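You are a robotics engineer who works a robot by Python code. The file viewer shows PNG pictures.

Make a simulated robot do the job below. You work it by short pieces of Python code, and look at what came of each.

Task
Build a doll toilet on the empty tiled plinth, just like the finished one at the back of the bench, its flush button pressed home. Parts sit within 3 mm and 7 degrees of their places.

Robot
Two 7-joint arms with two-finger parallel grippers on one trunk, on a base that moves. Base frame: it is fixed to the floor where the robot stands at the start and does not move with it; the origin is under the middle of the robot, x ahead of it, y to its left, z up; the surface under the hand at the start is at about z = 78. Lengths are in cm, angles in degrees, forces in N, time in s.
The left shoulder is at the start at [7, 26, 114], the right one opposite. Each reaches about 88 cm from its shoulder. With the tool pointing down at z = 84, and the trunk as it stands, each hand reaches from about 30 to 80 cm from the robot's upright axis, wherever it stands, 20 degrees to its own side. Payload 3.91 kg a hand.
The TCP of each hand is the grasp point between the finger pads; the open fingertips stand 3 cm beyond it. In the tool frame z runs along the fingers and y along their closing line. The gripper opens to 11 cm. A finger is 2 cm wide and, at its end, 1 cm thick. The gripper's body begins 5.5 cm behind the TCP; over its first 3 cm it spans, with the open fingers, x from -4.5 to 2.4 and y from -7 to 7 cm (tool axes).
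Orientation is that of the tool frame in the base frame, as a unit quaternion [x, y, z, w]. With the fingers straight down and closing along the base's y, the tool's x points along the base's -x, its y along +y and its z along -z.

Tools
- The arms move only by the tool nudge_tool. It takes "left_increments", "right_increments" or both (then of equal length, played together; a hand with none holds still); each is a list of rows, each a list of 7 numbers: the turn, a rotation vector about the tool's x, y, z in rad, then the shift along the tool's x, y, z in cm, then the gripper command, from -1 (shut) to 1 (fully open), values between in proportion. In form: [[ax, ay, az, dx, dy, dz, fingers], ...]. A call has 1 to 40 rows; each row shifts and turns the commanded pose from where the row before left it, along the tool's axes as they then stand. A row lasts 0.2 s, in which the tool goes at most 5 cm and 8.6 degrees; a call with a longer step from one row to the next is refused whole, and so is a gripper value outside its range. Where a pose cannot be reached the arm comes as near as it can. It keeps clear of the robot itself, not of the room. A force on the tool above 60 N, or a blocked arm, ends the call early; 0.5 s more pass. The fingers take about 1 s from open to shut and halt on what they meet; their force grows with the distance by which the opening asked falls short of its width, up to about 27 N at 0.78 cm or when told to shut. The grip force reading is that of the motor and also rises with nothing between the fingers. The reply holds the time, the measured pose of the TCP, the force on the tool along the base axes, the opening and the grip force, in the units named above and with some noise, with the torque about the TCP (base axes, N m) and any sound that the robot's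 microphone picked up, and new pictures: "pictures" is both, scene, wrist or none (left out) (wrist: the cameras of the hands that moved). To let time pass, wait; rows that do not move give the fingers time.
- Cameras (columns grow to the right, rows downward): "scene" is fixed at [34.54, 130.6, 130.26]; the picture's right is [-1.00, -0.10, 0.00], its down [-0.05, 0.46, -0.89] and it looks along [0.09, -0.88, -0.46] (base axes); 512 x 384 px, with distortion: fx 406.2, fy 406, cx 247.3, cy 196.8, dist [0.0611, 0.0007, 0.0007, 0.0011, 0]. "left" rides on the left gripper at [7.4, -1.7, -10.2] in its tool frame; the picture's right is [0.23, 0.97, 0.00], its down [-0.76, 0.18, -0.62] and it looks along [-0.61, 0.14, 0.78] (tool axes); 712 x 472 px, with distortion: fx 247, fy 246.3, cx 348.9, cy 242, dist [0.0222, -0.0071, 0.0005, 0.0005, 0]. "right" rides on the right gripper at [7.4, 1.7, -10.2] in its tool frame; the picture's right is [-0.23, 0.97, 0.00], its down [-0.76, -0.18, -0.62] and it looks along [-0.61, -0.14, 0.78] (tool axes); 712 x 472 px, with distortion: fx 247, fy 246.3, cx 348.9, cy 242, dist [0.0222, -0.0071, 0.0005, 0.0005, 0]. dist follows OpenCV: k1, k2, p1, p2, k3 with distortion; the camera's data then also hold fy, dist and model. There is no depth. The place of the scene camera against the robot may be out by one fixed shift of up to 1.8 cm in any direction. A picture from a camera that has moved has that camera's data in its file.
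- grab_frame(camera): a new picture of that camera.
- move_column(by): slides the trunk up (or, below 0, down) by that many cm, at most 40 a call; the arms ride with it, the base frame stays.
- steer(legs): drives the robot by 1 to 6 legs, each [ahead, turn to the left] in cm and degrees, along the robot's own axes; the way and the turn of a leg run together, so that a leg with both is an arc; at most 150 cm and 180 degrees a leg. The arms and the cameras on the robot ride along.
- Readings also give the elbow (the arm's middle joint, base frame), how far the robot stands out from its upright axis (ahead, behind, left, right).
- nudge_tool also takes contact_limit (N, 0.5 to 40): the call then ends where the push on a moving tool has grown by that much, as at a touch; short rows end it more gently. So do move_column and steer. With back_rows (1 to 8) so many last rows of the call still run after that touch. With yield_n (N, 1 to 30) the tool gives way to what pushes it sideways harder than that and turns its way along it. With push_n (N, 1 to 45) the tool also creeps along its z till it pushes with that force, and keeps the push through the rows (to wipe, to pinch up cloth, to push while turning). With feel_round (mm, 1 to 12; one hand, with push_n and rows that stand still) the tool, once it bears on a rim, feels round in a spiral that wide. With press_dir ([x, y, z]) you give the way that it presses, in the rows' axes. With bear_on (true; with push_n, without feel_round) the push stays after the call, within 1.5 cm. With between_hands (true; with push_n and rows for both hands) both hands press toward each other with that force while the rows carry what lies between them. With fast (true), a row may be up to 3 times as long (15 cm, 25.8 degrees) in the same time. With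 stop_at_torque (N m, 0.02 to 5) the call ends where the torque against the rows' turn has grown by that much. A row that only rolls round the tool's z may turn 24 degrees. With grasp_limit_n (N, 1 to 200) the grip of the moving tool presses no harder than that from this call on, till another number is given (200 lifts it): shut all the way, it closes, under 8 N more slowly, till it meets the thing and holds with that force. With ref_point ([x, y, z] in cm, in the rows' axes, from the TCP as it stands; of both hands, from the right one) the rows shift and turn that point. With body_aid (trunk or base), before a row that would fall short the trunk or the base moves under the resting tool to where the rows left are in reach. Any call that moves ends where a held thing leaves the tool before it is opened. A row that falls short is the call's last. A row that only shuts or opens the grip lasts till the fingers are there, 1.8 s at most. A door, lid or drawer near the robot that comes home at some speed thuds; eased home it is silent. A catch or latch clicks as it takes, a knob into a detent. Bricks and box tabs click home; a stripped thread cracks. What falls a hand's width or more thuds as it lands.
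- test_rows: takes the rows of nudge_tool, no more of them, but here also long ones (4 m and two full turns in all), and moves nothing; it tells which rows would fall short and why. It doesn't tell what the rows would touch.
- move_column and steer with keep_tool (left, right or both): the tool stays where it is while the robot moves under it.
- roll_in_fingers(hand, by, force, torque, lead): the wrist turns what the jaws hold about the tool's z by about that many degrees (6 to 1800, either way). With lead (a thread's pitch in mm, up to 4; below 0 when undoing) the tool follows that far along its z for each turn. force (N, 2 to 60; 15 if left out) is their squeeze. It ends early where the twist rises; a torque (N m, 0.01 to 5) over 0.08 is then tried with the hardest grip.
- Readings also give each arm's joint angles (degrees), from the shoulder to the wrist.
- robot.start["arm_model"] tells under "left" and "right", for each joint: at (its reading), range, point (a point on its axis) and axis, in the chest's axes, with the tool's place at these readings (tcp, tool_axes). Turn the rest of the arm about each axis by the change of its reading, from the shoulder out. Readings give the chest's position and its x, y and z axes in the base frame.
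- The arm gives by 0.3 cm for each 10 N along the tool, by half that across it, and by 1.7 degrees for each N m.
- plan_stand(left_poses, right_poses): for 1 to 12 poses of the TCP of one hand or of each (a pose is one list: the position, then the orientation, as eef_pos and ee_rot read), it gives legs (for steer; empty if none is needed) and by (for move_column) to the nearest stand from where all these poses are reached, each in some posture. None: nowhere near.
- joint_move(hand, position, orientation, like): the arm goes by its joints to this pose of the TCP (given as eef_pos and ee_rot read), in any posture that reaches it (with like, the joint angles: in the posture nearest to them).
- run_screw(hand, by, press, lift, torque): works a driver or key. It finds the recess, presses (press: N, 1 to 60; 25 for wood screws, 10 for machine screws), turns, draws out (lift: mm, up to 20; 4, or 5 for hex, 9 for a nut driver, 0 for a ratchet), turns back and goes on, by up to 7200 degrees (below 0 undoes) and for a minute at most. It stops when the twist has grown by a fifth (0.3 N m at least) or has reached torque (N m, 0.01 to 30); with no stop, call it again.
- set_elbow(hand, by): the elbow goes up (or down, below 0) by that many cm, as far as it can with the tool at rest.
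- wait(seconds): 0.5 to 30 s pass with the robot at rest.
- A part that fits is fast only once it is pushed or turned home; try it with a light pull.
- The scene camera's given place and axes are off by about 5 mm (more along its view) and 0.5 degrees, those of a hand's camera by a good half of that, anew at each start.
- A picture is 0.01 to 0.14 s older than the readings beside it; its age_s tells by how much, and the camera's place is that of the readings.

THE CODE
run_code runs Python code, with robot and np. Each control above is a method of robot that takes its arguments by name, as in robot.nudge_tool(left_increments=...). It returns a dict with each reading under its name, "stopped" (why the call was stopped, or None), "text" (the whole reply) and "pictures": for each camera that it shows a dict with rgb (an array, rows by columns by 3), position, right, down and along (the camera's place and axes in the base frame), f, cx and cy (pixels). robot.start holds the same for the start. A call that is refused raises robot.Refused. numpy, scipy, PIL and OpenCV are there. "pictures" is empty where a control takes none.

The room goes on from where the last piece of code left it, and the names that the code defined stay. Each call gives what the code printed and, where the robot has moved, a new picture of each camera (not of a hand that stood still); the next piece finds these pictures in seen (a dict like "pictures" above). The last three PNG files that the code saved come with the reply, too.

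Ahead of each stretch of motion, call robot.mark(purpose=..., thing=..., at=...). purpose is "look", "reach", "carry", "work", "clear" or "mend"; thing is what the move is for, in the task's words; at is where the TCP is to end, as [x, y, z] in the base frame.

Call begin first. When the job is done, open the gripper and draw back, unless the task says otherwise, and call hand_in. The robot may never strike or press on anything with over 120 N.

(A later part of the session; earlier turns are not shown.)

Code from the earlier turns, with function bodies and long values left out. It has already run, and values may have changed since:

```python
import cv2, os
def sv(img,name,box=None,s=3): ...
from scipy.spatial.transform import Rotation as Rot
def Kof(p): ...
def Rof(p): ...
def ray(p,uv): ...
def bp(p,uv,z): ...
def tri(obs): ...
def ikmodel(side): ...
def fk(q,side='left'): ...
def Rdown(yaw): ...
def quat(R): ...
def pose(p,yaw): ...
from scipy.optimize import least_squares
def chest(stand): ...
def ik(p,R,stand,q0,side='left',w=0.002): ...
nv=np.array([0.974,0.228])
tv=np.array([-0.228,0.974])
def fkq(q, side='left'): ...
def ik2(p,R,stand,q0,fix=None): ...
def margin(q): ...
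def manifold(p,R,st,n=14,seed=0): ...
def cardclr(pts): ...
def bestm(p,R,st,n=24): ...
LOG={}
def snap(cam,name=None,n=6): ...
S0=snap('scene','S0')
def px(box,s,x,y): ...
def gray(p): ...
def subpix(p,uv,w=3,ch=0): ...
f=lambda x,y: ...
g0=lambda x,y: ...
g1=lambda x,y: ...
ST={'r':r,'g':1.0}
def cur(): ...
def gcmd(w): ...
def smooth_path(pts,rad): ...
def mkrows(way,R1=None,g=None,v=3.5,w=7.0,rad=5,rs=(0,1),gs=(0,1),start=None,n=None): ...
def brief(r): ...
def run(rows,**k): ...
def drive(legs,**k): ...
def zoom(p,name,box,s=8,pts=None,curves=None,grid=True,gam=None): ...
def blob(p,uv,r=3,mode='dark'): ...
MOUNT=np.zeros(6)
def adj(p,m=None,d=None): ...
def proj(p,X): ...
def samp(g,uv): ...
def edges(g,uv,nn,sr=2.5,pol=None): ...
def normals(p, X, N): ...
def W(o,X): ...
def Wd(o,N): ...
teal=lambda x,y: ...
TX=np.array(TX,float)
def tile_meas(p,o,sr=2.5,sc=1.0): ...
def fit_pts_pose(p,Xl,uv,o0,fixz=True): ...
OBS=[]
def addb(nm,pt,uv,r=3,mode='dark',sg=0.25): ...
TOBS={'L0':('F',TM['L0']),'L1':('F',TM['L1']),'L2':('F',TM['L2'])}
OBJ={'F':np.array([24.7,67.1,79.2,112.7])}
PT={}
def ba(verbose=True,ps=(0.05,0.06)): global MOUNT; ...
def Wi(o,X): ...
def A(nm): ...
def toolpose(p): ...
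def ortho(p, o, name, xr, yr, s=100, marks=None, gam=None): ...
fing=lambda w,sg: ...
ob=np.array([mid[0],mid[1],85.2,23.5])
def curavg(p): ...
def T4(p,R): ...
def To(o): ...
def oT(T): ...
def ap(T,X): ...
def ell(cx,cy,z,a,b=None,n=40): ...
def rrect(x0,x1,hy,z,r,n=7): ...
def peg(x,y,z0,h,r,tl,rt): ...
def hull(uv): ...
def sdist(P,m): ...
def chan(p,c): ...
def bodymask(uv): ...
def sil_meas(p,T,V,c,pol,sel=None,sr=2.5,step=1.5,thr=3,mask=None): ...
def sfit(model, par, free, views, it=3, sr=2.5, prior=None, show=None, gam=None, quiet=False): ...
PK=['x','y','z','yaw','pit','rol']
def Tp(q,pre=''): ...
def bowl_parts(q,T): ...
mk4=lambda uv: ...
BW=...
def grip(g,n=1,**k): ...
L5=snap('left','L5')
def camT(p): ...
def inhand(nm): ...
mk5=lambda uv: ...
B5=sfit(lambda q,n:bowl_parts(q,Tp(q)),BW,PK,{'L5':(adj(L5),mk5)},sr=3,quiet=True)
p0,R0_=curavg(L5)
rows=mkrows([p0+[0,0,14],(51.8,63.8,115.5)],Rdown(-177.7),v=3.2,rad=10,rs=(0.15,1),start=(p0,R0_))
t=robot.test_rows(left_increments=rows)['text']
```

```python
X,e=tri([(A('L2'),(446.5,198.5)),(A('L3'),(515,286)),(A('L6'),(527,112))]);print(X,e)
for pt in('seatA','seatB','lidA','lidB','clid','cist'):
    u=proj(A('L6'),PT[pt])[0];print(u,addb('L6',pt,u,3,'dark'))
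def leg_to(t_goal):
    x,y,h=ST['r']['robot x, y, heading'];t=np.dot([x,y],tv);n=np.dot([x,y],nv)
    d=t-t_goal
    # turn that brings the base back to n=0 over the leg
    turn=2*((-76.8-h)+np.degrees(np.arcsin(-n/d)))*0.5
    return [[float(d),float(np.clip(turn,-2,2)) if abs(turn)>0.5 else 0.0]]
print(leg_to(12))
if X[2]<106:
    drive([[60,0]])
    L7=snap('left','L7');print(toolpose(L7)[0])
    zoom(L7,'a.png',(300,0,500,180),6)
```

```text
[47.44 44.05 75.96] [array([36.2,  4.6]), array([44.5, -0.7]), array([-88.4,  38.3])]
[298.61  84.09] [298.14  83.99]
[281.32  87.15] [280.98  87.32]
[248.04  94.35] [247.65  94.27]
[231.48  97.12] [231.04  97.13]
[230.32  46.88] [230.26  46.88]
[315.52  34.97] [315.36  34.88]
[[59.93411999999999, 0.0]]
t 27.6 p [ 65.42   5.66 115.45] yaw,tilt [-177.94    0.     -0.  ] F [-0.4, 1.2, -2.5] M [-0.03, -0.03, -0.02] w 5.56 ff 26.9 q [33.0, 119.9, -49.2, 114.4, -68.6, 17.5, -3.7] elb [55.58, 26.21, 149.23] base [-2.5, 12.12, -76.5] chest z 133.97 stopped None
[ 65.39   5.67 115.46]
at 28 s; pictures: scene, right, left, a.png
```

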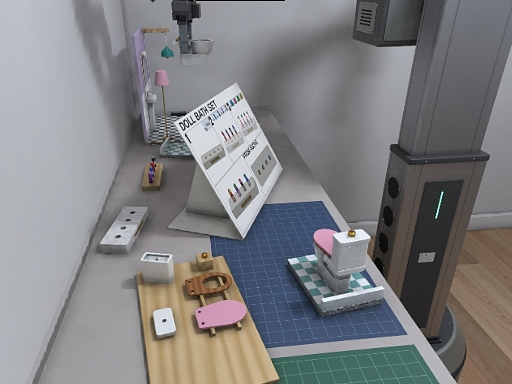

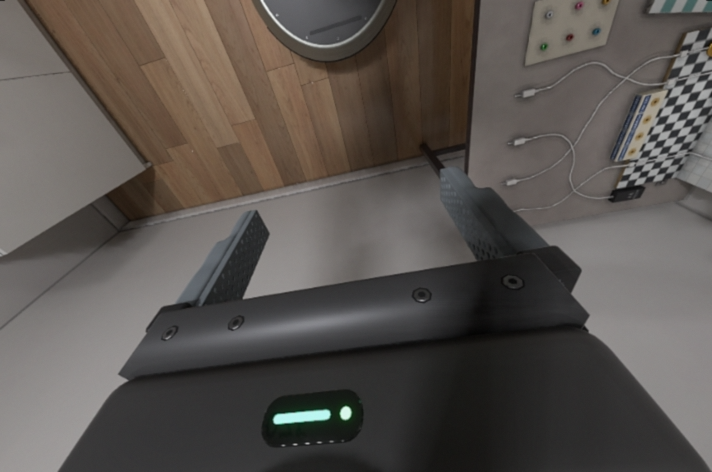

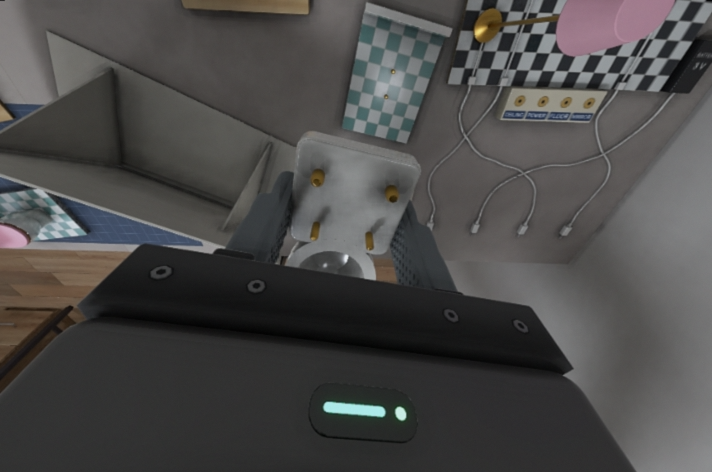

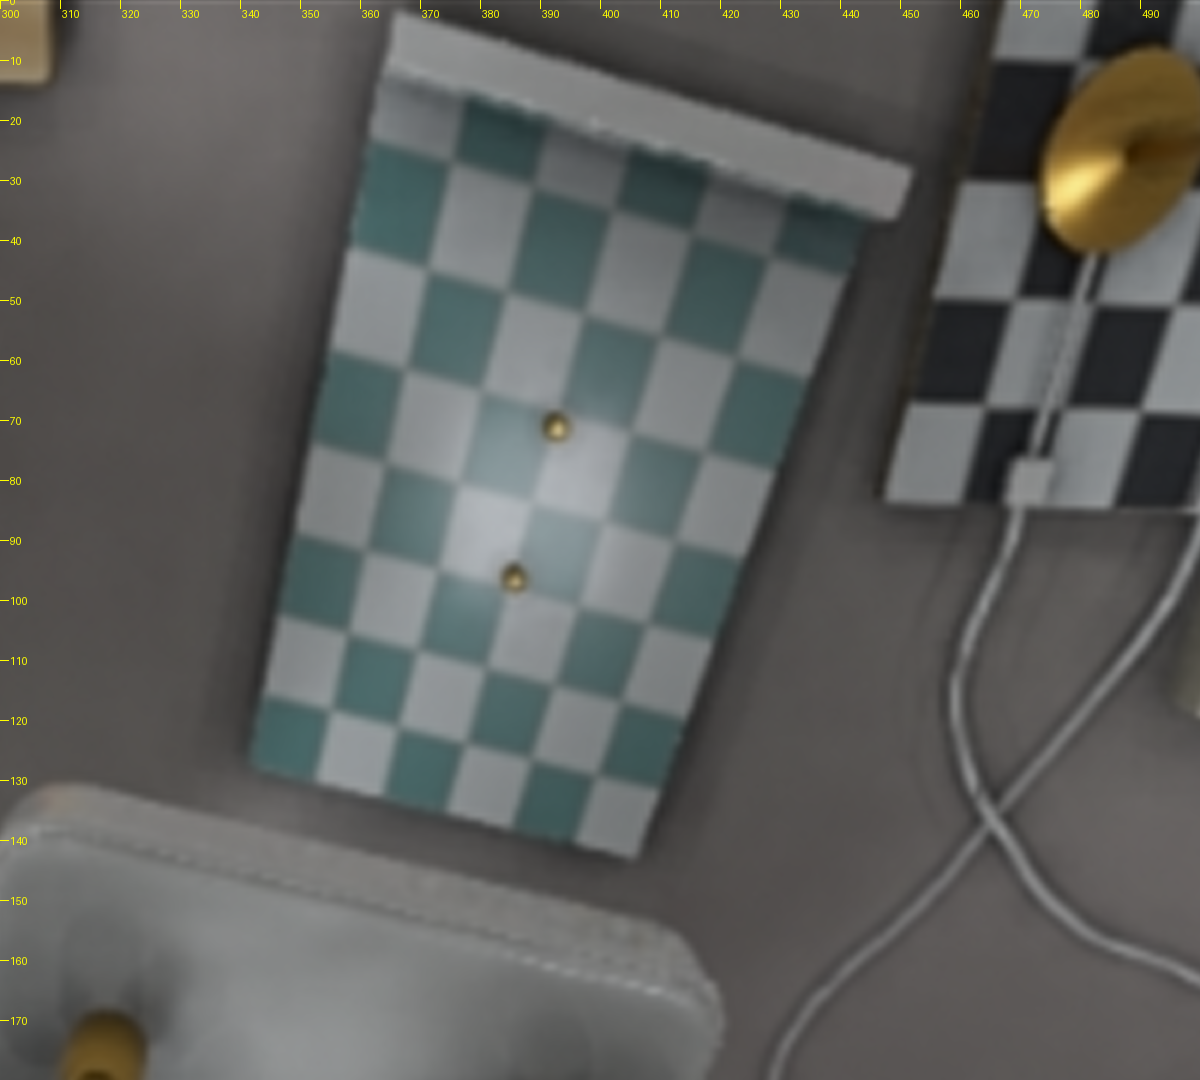

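```python
oE,e=fit_pts_pose(adj(L7),np.array([(-8,6,0),(-8,-6,0),(0,0,0),(4,0,0)],float),np.array([(341.3,127.7),(406,143),(388.5,84),(397.7,52.5)]),[69.3,0,79.2,2.3]);print(oE,e)
tm=tile_meas(adj(L7),oE);print(len(tm[0]))
OBJ['E']=oE;TOBS['L7']=('E',tm)
ba(ps=(0.08,0.08))
print('lamp base',bp(A('L7'),[(488.5,26)],79.6))
print('lamp top',tri([(A('L7'),(644,12)),(S0,(161,71.5))]))
for uv in[(392.7,71),(385.6,96.2)]:
    c=blob(L7,uv,3.5,'gold');print(c,Wi(OBJ['E'],bp(A('L7'),[c],OBJ['E'][2]+0.4)))
ortho(A('L7'),OBJ['E'],'a.png',(-9,9),(-7,7),60)
```

```text
[69.25  0.06 79.2   2.51] 0.3221247064193449
157
L0 pts rms 0.19 max fbut 0.25
L0 tile rms 0.18 D [-0.   -0.02  0.02  0.01  0.03  0.03]
L1 pts rms 0.17 max tr3 0.49
L1 tile rms 0.13 D [ 0.   -0.01  0.01 -0.   -0.01 -0.03]
L2 pts rms 0.13 max tr4 0.44
L2 tile rms 0.11 D [-0.04  0.05 -0.02  0.05  0.04  0.01]
L3 pts rms 0.11 max tr4 0.27
L4 pts rms 0.13 max tr1 0.31
L6 pts rms 0.07 max seatB 0.16
L7 tile rms 0.07 D [-0.01 -0.   -0.   -0.    0.   -0.  ]
mount [-0.42  0.01 -0.15  0.23  0.14  0.1 ] sd [0.12 0.16 0.18 0.11 0.18 0.21]
{'E': array([69.26,  0.08, 79.22,  2.68]), 'F': array([ 24.87,  66.96,  79.19, 112.9 ])} 0.9999881613208602
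lamp base [[ 79.21 -10.76  79.6 ]]
lamp top (array([ 78.74, -10.6 , 103.67]), [array([-3.3,  6.1]), array([-0.9, -0. ])])
[392.77  71.32] [[ 1.68 -0.04  0.4 ]]
[385.67  96.62] [[-1.74 -0.03  0.4 ]]
at 28 s; pictures: a.png
```

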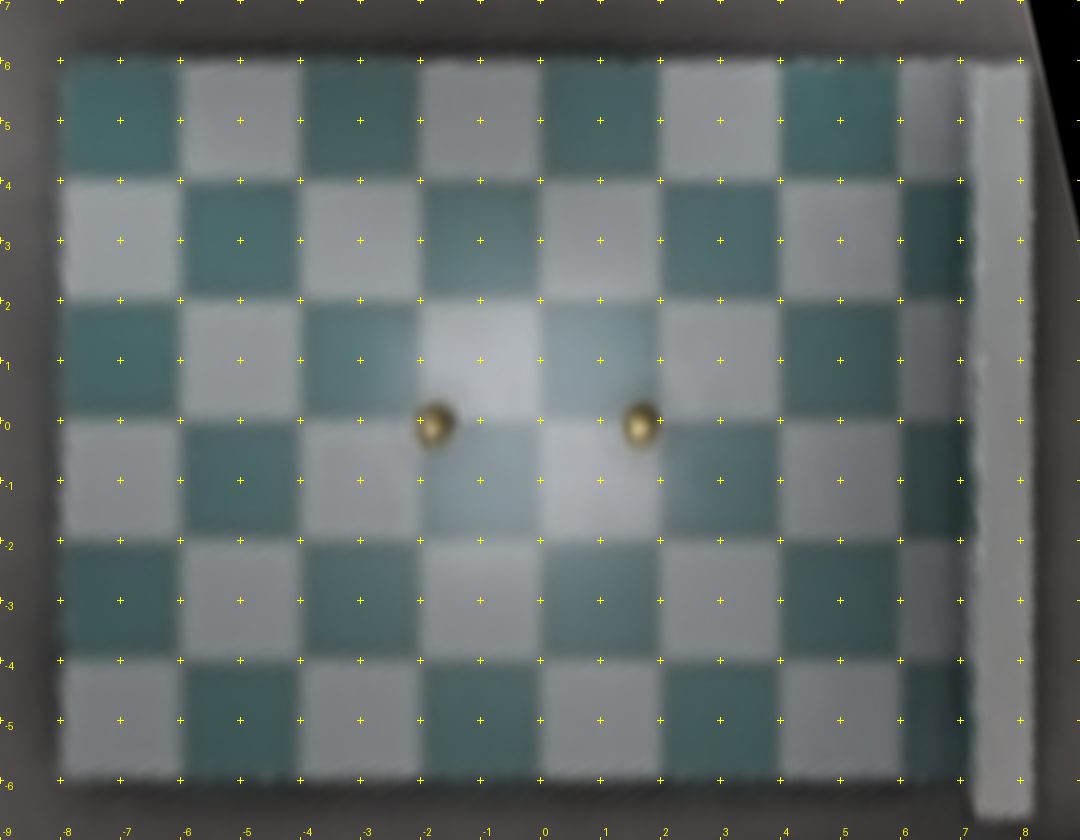

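```python
def dome(r,h0,h1,n=24):
    # cylinder of height h0 with an ellipsoid cap of height h1
    return np.vstack([ell(0,0,0,r,n=n)]+[ell(0,0,h0+h1*np.sin(a),r*np.cos(a)+1e-4,n=n) for a in np.linspace(0,np.pi/2,7)])
TF=To(OBJ['F'])
def fin_model(q,n):
    o=[(TF,dome(q['br'],q['bh0'],q['bh1'])+[q['bx'],q['by'],q['bz']],'b',1,None)]
    if n!='L0': o+=[(TF,ell(q['hx'],s*1.415+q['hy'],q['hz'],q['hr']),'b',1,None) for s in(1,-1)]
    sel={'L0':lambda X:(X[:,1]<-2.0)|((X[:,0]<q['cx']-1)&(np.abs(X[:,1])<2)),'L1':lambda X:(X[:,0]<q['cx']-1)&(np.abs(X[:,1])<2),'L2':lambda X:X[:,1]>0.5}[n]
    o.append((TF,rrect(q['cx']-q['ca'],q['cx']+q['ca'],q['cb'],q['cz'],0.5),'g',-1,sel))
    return o
FM=dict(br=0.6,bh0=0.3,bh1=0.4,bx=4.72,by=0,bz=12.55,hx=2.03,hy=0,hz=7.45,hr=0.25,cx=4.72,ca=1.55,cb=2.85,cz=12.2)
FM=sfit(fin_model,FM,list(FM),{n:(A(n),None) for n in('L0','L1','L2')},sr=3,it=4,prior={'bh0':0.2,'bh1':0.2},show={'a.png':('L0',(260,100,350,200),9),'b.png':('L1',(295,70,350,135),14),'c.png':('L2',(305,220,360,275),16)})
```

```text
L0 0 38 med 0.00 sd 0.12
   L0 1 74 med 0.03 sd 0.28
   L1 0 21 med 0.02 sd 0.36
   L1 1 9 med 0.14 sd 0.14
   L1 2 9 med -0.04 sd 0.16
   L1 3 22 med 0.02 sd 0.15
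   L2 0 15 med -0.01 sd 0.26
   L2 1 6 med -0.11 sd 0.26
   L2 2 6 med -0.26 sd 0.11
   L2 3 9 med 0.05 sd 0.26
{'br': '0.596(0.007)', 'bh0': '0.562(0.060)', 'bh1': '0.389(0.094)', 'bx': '4.704(0.009)', 'by': '-0.000(0.011)', 'bz': '12.546(0.043)', 'hx': '2.042(0.018)', 'hy': '0.009(0.015)', 'hz': '7.425(0.049)', 'hr': '0.310(0.011)', 'cx': '4.754(0.016)', 'ca': '1.567(0.009)', 'cb': '2.844(0.031)', 'cz': '12.554(0.064)'}
at 28 s; pictures: a.png, b.png, c.png
```

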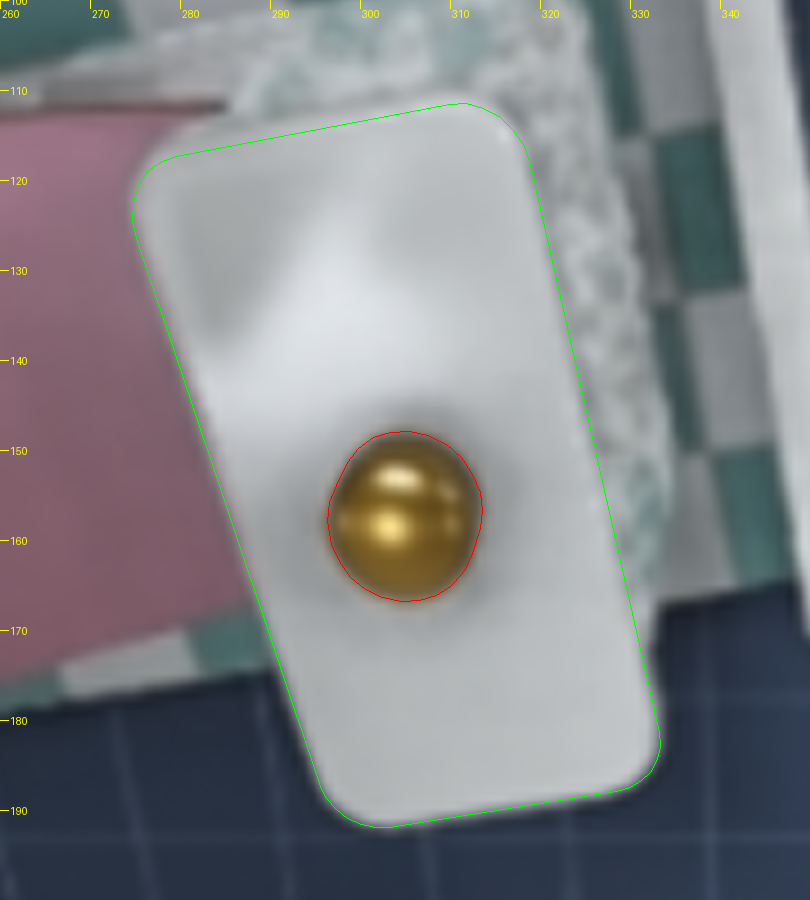

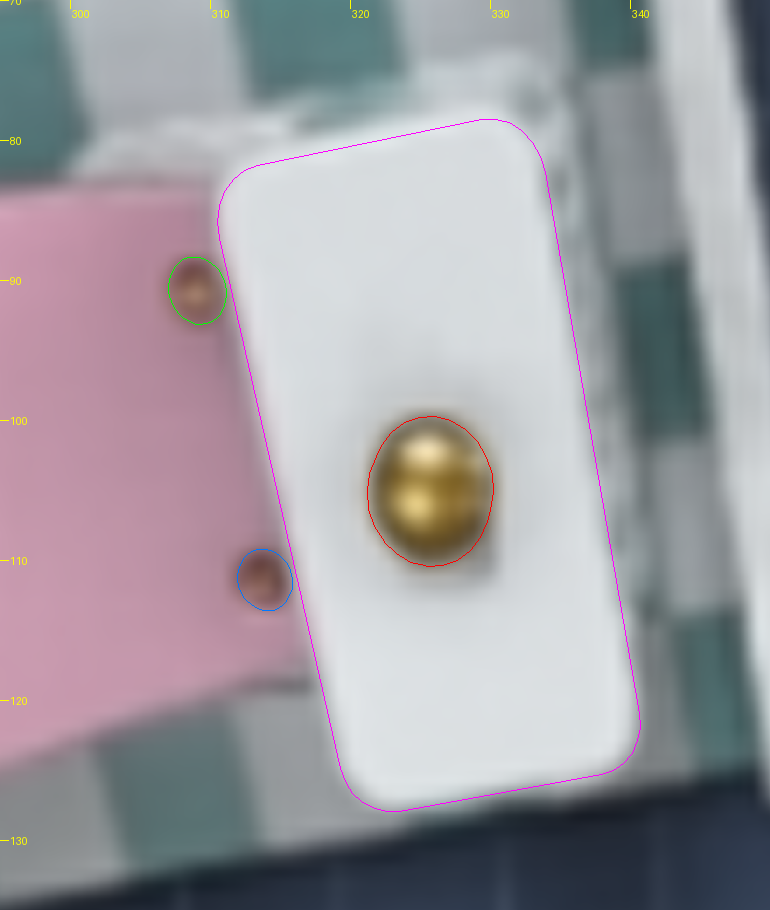

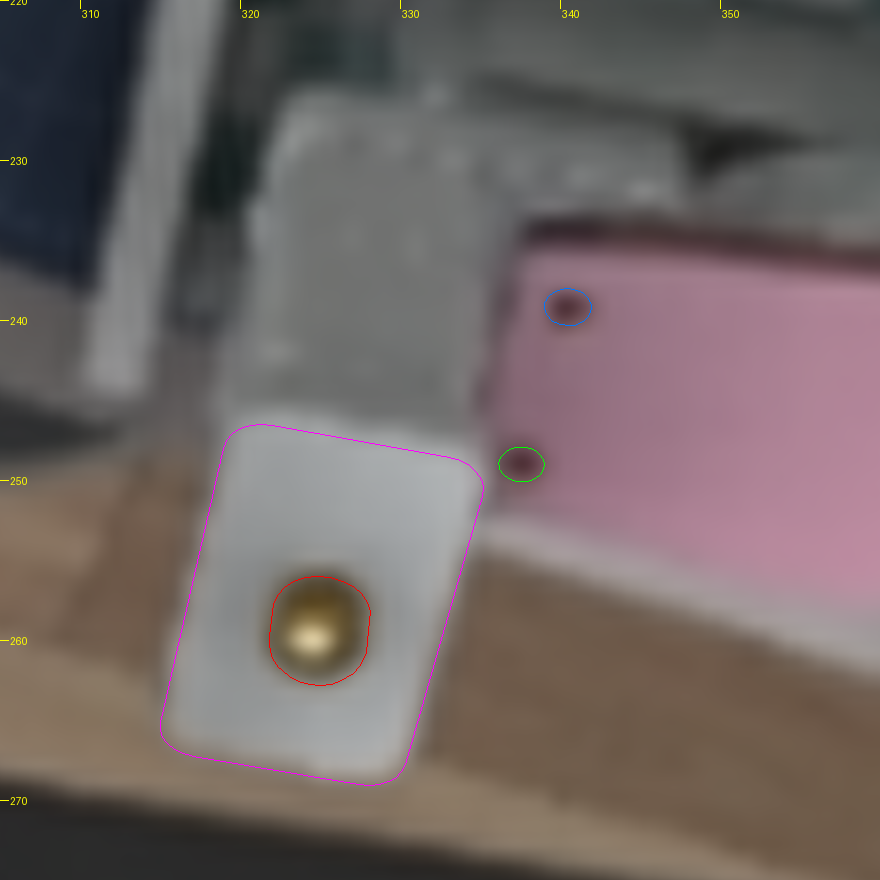

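```python
for pt,r_ in(('seatA',3.5),('seatB',3.5),('lidA',4),('lidB',4),('clid',7.5)):
    addb('L5',pt,proj(A('L4'),PT[pt])[0]+[0,0.8],r_,'dark')
addb('L5','tr1',(288.5,26.6),mode=None,sg=1.0)
ba(False,ps=(0.08,0.08))
B5=sfit(lambda q,n:bowl_parts(q,Tp(q)),dict(BW,x=45.6,y=90.25,z=85.15,yaw=23.6),PK[:4],{'L5':(A('L5'),mk5)},sr=3.5,it=4,quiet=True)
Tc_b=np.linalg.inv(camT(A('L5')))@Tp(B5)
def setpose(par,T): 
    q=dict(par);q.update(zip(PK,map(float,oT(T))));return q
def pegs_only(q,n): return bowl_parts(q,Tp(q))[:4]
for nm in('L5','L6','L7'):
    b=setpose(BW,camT(A(nm))@Tc_b);print(nm,oT(Tp(b)))
    b2=sfit(pegs_only,b,PK[:4],{nm:(A(nm),None)},quiet=True);print('   diff',oT(np.linalg.inv(Tp(b))@Tp(b2)))
def cam2tool():
    Rm=np.array([[0.2267,0.974,0],[-0.7635,0.1778,-0.6209],[-0.6048,0.1407,0.7838]]).T
    u,s,vt=np.linalg.svd(Rm);Rm=u@vt
    return T4([7.4,-1.7,-10.2],Rm)@T4(MOUNT[3:],Rot.from_rotvec(np.radians(MOUNT[:3])).as_matrix())
Tt_b=cam2tool()@Tc_b;print('bowl in tool',Tt_b[:3,3],oT(np.diag([-1.,1,-1,1])@Tt_b))
TE=To(OBJ['E'])
Tgoal=TE@To([2.01,0,6.55+1.8,0])@np.linalg.inv(Tt_b);print(Tgoal[:3,3])
rows=mkrows([Tgoal[:3,3]+[0,0,9],Tgoal[:3,3]],Tgoal[:3,:3],v=3.0,rad=7,start=curavg(L7))
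print(robot.test_rows(left_increments=rows)['text'])
```

```text
{'x': '45.664(0.002)', 'y': '90.300(0.002)', 'z': '85.235(0.006)', 'yaw': '23.939(0.039)'}
L5 [45.66 90.3  85.23 23.94  0.    0.  ]
{'x': '45.675(0.006)', 'y': '90.298(0.005)', 'z': '85.258(0.013)', 'yaw': '23.911(0.066)'}
   diff [ 0.01 -0.01  0.02 -0.03  0.    0.  ]
L6 [ 51.46  63.79 115.18   2.32   0.03  -0.18]
{'x': '51.478(0.006)', 'y': '63.792(0.003)', 'z': '115.237(0.012)', 'yaw': '2.438(0.066)'}
   diff [ 0.01 -0.    0.05  0.11 -0.   -0.  ]
L7 [ 65.15   5.67 115.06   2.37   0.03  -0.13]
{'x': '65.154(0.007)', 'y': '5.667(0.003)', 'z': '115.100(0.013)', 'yaw': '2.349(0.068)'}
   diff [ 0.01 -0.    0.04 -0.02  0.    0.  ]
bowl in tool [-0.24 -0.01  0.4 ] [   0.24   -0.01   -0.4  -179.71   -0.1    -0.21]
[71.52  0.18 87.97]
every row is in reach
at 28 s; pictures: scene
```

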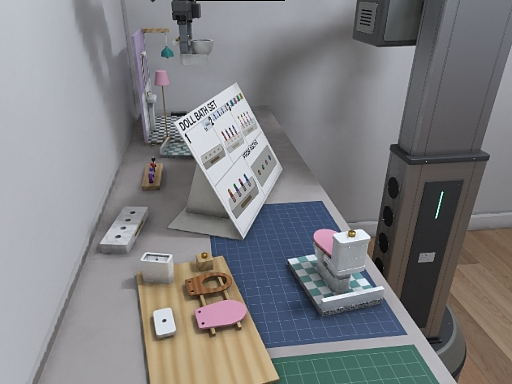

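```python
robot.mark(purpose='carry',thing='toilet bowl',at=[71.5,0.2,86.2])
run(rows)
L8=snap('left','L8');print(toolpose(L8)[0])
tm=tile_meas(adj(L8),OBJ['E'],sr=3.5);print(len(tm[0]))
zoom(L8,'a.png',(220,60,500,310),4.5,pts=tm[1])
```

```text
t 29.3 p [ 68.62   2.7  105.69] yaw,tilt [-177.94    0.58    0.22] F [-0.1, 0.3, -0.4] M [-0.04, 0.0, -0.01] w 0.16 ff 0.0 q [27.8, 106.5, -53.4, 102.5, -63.4, 9.6, -7.7] elb [59.68, 21.82, 142.18] base [-2.5, 12.13, -76.5] chest z 133.82 stopped stopped in row 7 (left hand): the held thing left the tool; the commanded pose is now the measured one
   | left joints allow a turn about the tool's z of: [170.0, -180.0]
   | heard: thud
   | stopped in row 7 (left hand): the held thing left the tool; the commanded pose is now the measured one
[ 68.56   2.66 105.54]
99
at 29 s; pictures: scene, left, a.png
```

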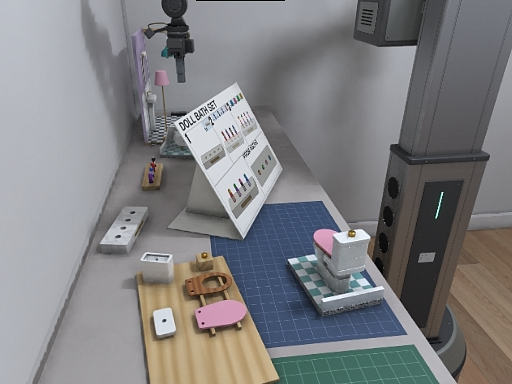

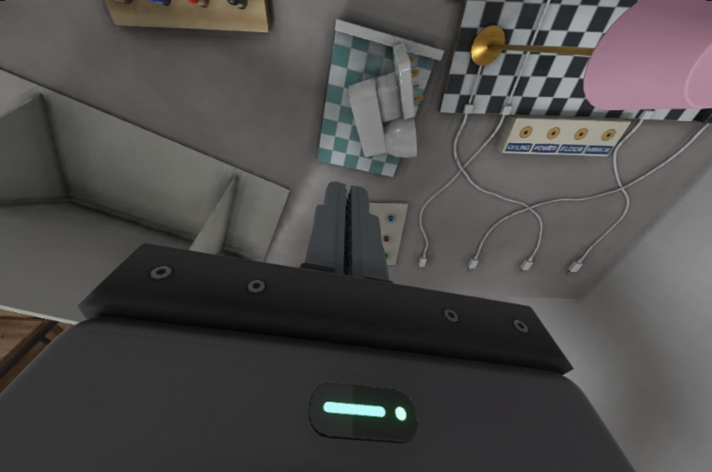

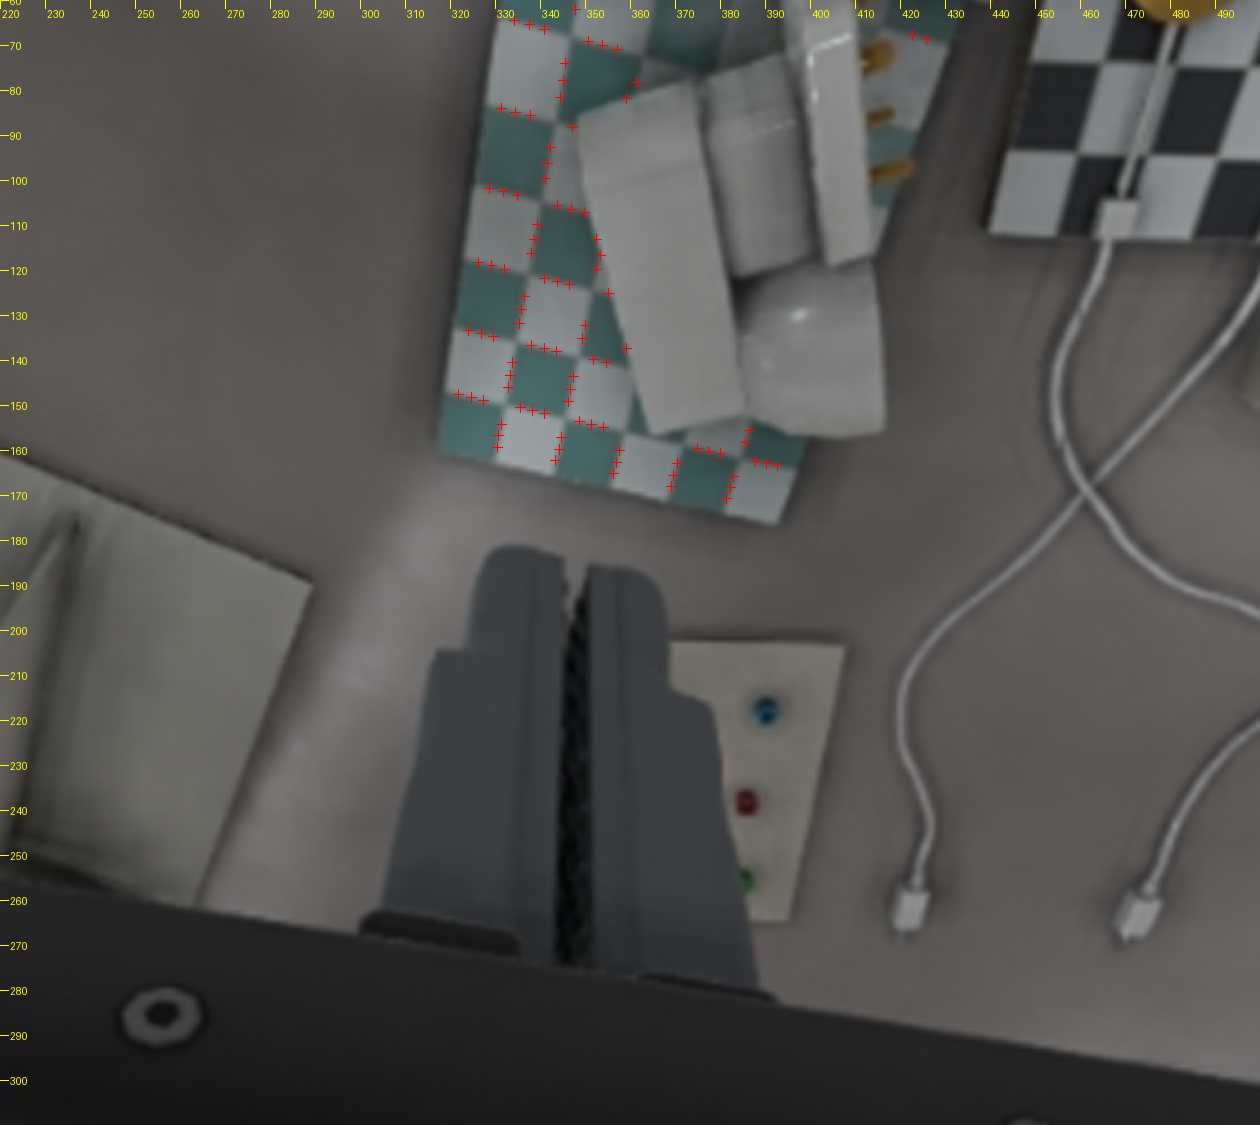

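```python
print(np.array(rows)[:9]);print(ST['r']['text'])
S1=snap('scene','S1');R2=snap('right','R2')
zoom(L8,'a.png',(305,5,455,185),7,gam=(20,190))
zoom(S1,'b.png',(130,20,230,170),8)
zoom(R2,'c.png',(600,0,712,80),10)
```

```text
[[ 0.   -0.   -0.    0.33  0.32  1.02 -1.  ]
 [ 0.   -0.   -0.    0.55  0.53  1.7  -1.  ]
 [ 0.   -0.   -0.    0.76  0.74  2.38 -1.  ]
 [ 0.   -0.   -0.    0.87  0.84  2.72 -1.  ]
 [ 0.   -0.   -0.    0.87  0.85  2.72 -1.  ]
 [ 0.   -0.   -0.    0.86  0.83  2.73 -1.  ]
 [ 0.   -0.   -0.    0.72  0.7   2.8  -1.  ]
 [ 0.   -0.   -0.    0.54  0.53  2.88 -1.  ]
 [ 0.   -0.   -0.    0.33  0.32  2.94 -1.  ]]
clock: 29.3
left_eef_pos: [68.62, 2.7, 105.69]
left_ee_rot: [1.0, 0.018, -0.005, -0.002]
left_contact_force: [-0.1, 0.3, -0.4]
left_moment: [-0.04, 0.0, -0.01]
left_grip_width: 0.16
left_finger_force: 0.0
left_joint angles: [27.8, 106.5, -53.4, 102.5, -63.4, 9.6, -7.7]
left_elbow: [59.68, 21.82, 142.18]
right_eef_pos: [5.78, -18.28, 131.77]
right_ee_rot: [0.62, 0.785, 0.0, 0.001]
right_contact_force: [0.4, -0.4, -0.4]
right_moment: [-0.02, -0.01, -0.01]
right_grip_width: 10.99
right_finger_force: 0.1
right_joint angles: [131.7, 0.5, -82.3, 116.6, -74.6, 39.9, -145.4]
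right_elbow: [-17.38, -27.51, 159.45]
left joints allow a turn about the tool's z of: [170.0, -180.0]
trunk travel left (down, up): [-84.9, 9.1]
robot x, y, heading: [-2.5, 12.13, -76.5]
stands out: [43.1, 28.4, 77.6, 32.3]
chest position: [-2.85, 11.97, 133.82]
chest axes: [[0.2311, -0.9729, 0.0011], [0.9729, 0.2311, 0.0012], [-0.0014, 0.0008, 1.0]]
heard: thud
stopped in row 7 (left hand): the held thing left the tool; the commanded pose is now the measured one
at 29 s; pictures: a.png, b.png, c.png
```

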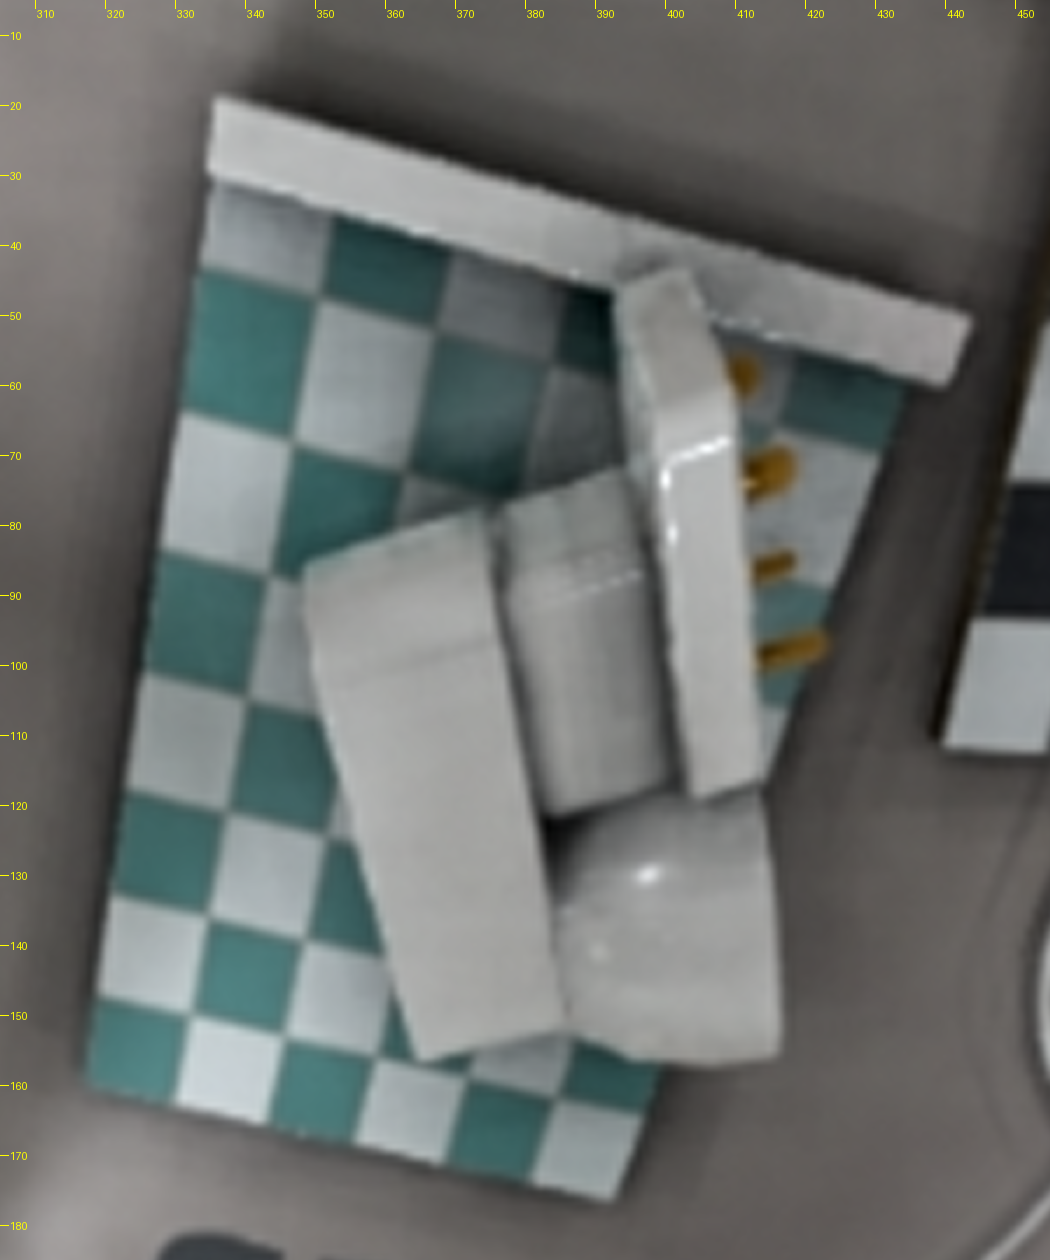

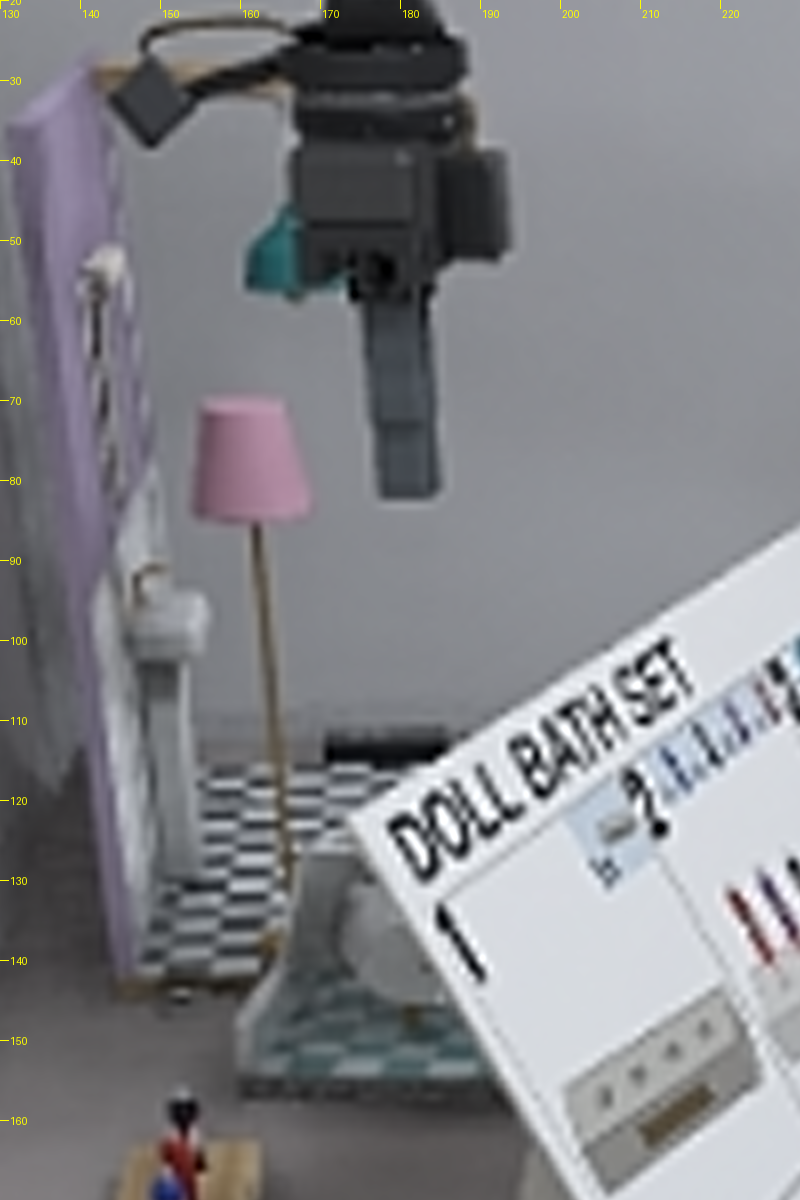

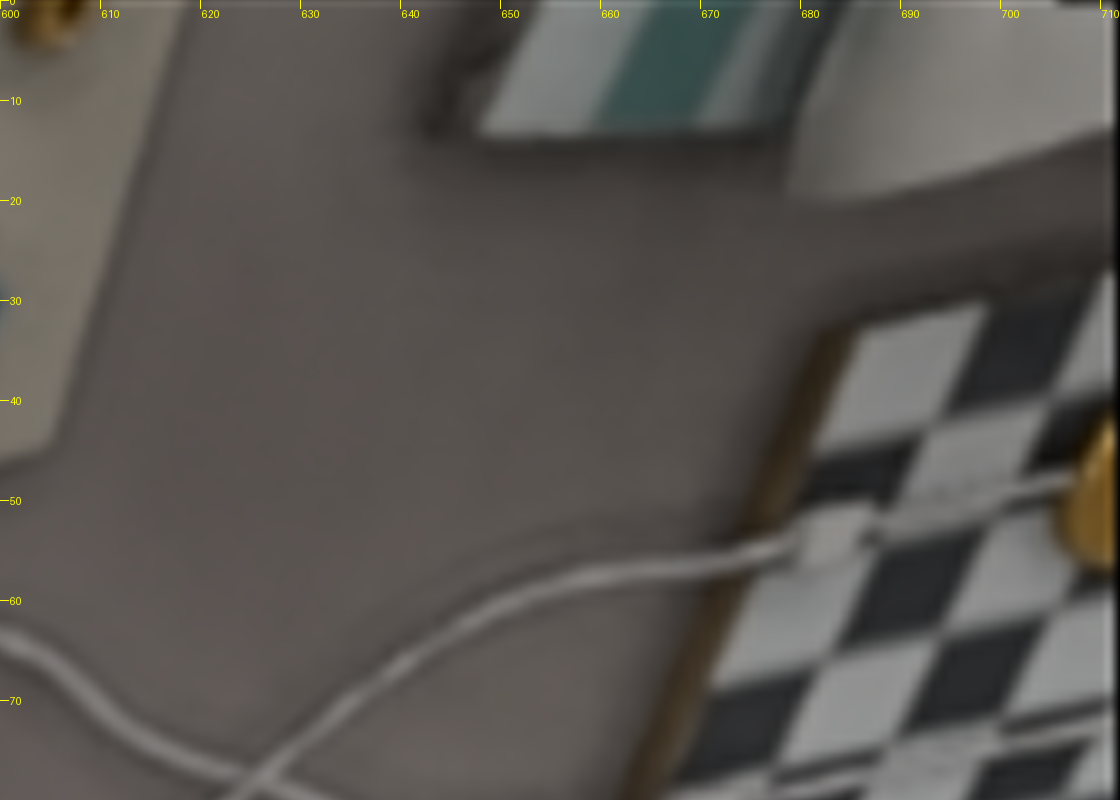

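```python
# plinth still in place?
TOBS['L8']=('E',tm);old=OBJ['E'].copy();ba(False,ps=(0.08,0.08));print(old,OBJ['E'],LOG['L8']['D'])
# scene camera
sp={}
for pt,uv,r_ in[('seatA',(188.9,281.2),2),('seatB',(191.8,290.7),2),('lidA',(198.8,311.2),2),('clid',(163.6,320.1),2.5),('cist',(156.4,258.9),2)]: sp[pt]=blob(S0,uv,r_,'dark')
Xs=[PT[k] for k in sp];Us=list(sp.values())
Xs+=[PT['tr3'],PT['tr4'],PT['tr2']];Us+=[(222.3,255.2),(135.7,272.3),(278.7,378.3)]
def scadj(m): return adj(S0,np.array(m))
s=least_squares(lambda m:np.r_[(proj(scadj(m),Xs)-np.array(Us)).ravel(),m[:3]/1.0,m[3:]/3],np.zeros(6));mS=s.x
tS=tile_meas(scadj(mS),OBJ['F'],sr=3)
def fS(m):
    p=scadj(m);return np.r_[(proj(p,Xs)-np.array(Us)).ravel()/0.3,((proj(p,W(OBJ['F'],TX[tS[0]]))-tS[1])*tS[2]).sum(1)/0.5,(proj(p,[[79.2,-10.76,79.7]])[0]-[166.6,137.4])/1.0,m[:3]/0.5,m[3:]/1.2]
s=least_squares(fS,mS,loss='soft_l1');mS=s.x;print(mS,len(tS[0]),s.fun[:16]*0.3)
def AS(nm): return adj(LOG[nm],mS)
HB=6.55
def ped(q): return np.vstack([rrect(q['p0'],q['p1'],q['pw'],z,q['pr']) for z in(-HB,-HB+q['ph'])])
def cup(q): return np.vstack([ell(q['ec'],0,z,q['oa']*k,q['ob']*k) for z,k in((0,1),(-0.8,1),(-2,0.9),(-3,0.72),(-3.7,0.5))])
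def neck(q): return np.vstack([rrect(-1.2,2.2,1.5,z,0.6) for z in(-1.1,-3.8)])
def deck(q): return np.vstack([rrect(q['d0'],q['d1'],q['dw'],z,q['dr']) for z in(-0.03,-q['dt'])])
BW.update(p0=-6.3,p1=2.4,pw=1.85,pr=1.3,ph=2.75)
# lying pose from the four pegs
def lying(v):
    R=Rot.from_euler('ZYX',[v[3],v[4],v[5]],degrees=True).as_matrix();return T4(v[:3],R)
Xp=np.array([(0,1.414,1.1),(0,1.414,0),(0,-1.414,1.1),(2.73,1.72,0.8),(2.73,-1.72,0.8),(-1.4,2.78,0),(-1.4,2.78,-1.1),(4.24,2.4,0),(4.24,-2.4,0),(4.24,-2.4,-1.1)])
Up=np.array([(422.5,97),(412.8,99.3),(418,85),(418,71.5),(413.3,58.5),(414,116.3),(403.5,119),(409,67.7),(402.7,43.3),(392.5,46.3)])
def fL(v):
    T=lying(v);zmin=ap(T,np.vstack([deck(BW),cup(BW)]))[:,2].min()
    return np.r_[(proj(A('L8'),ap(T,Xp))-Up).ravel(),(zmin-79.22)*5]
s=least_squares(fL,[71,-3,82,25,0,90]);print(s.x,s.fun.round(1));TL=lying(s.x)
def outl(p,T,q): return [np.vstack([c,c[:1]]) for c in[hull(proj(p,ap(T,V)))[0] for V in[ped(q),cup(q),deck(q),neck(q)]+[a[1] for a in bowl_parts(q,T)[:4]]]]
zoom(L8,'a.png',(325,25,445,175),8,gam=(20,190),curves=outl(A('L8'),TL,BW))
zoom(S0,'b.png',(160,305,262,384),12,curves=outl(AS('S0'),Tp(BW),BW))
zoom(S0,'c.png',(295,220,385,310),12,curves=outl(AS('S0'),To(OBJ['F'])@To([2.01,0,HB,0]),BW))
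```

```text
[69.27  0.09 79.22  2.73] [69.27  0.03 79.14  2.72] [ 0.   -0.02 -0.01 -0.04  0.03 -0.06]
[ 0.36 -0.36  0.01  0.15  1.53 -0.6 ] 77 [ 0.05  0.2  -0.08  0.03 -0.01 -0.05 -0.17 -0.01 -0.    0.13  0.14 -0.15
  0.   -0.19  0.62 -0.01]
[ 72.96  -3.41  83.01  34.73 -16.97  84.37] [-0.2  0.3 -0.8  1.3  0.6 -0.6 -0.6  1.6 -0.4 -0.5  1.   2.9  1.6  3.2
 -0.8 -5.   0.  -1.3 -0.2 -0.2 -2.6]
at 29 s; pictures: a.png, b.png, c.png
```

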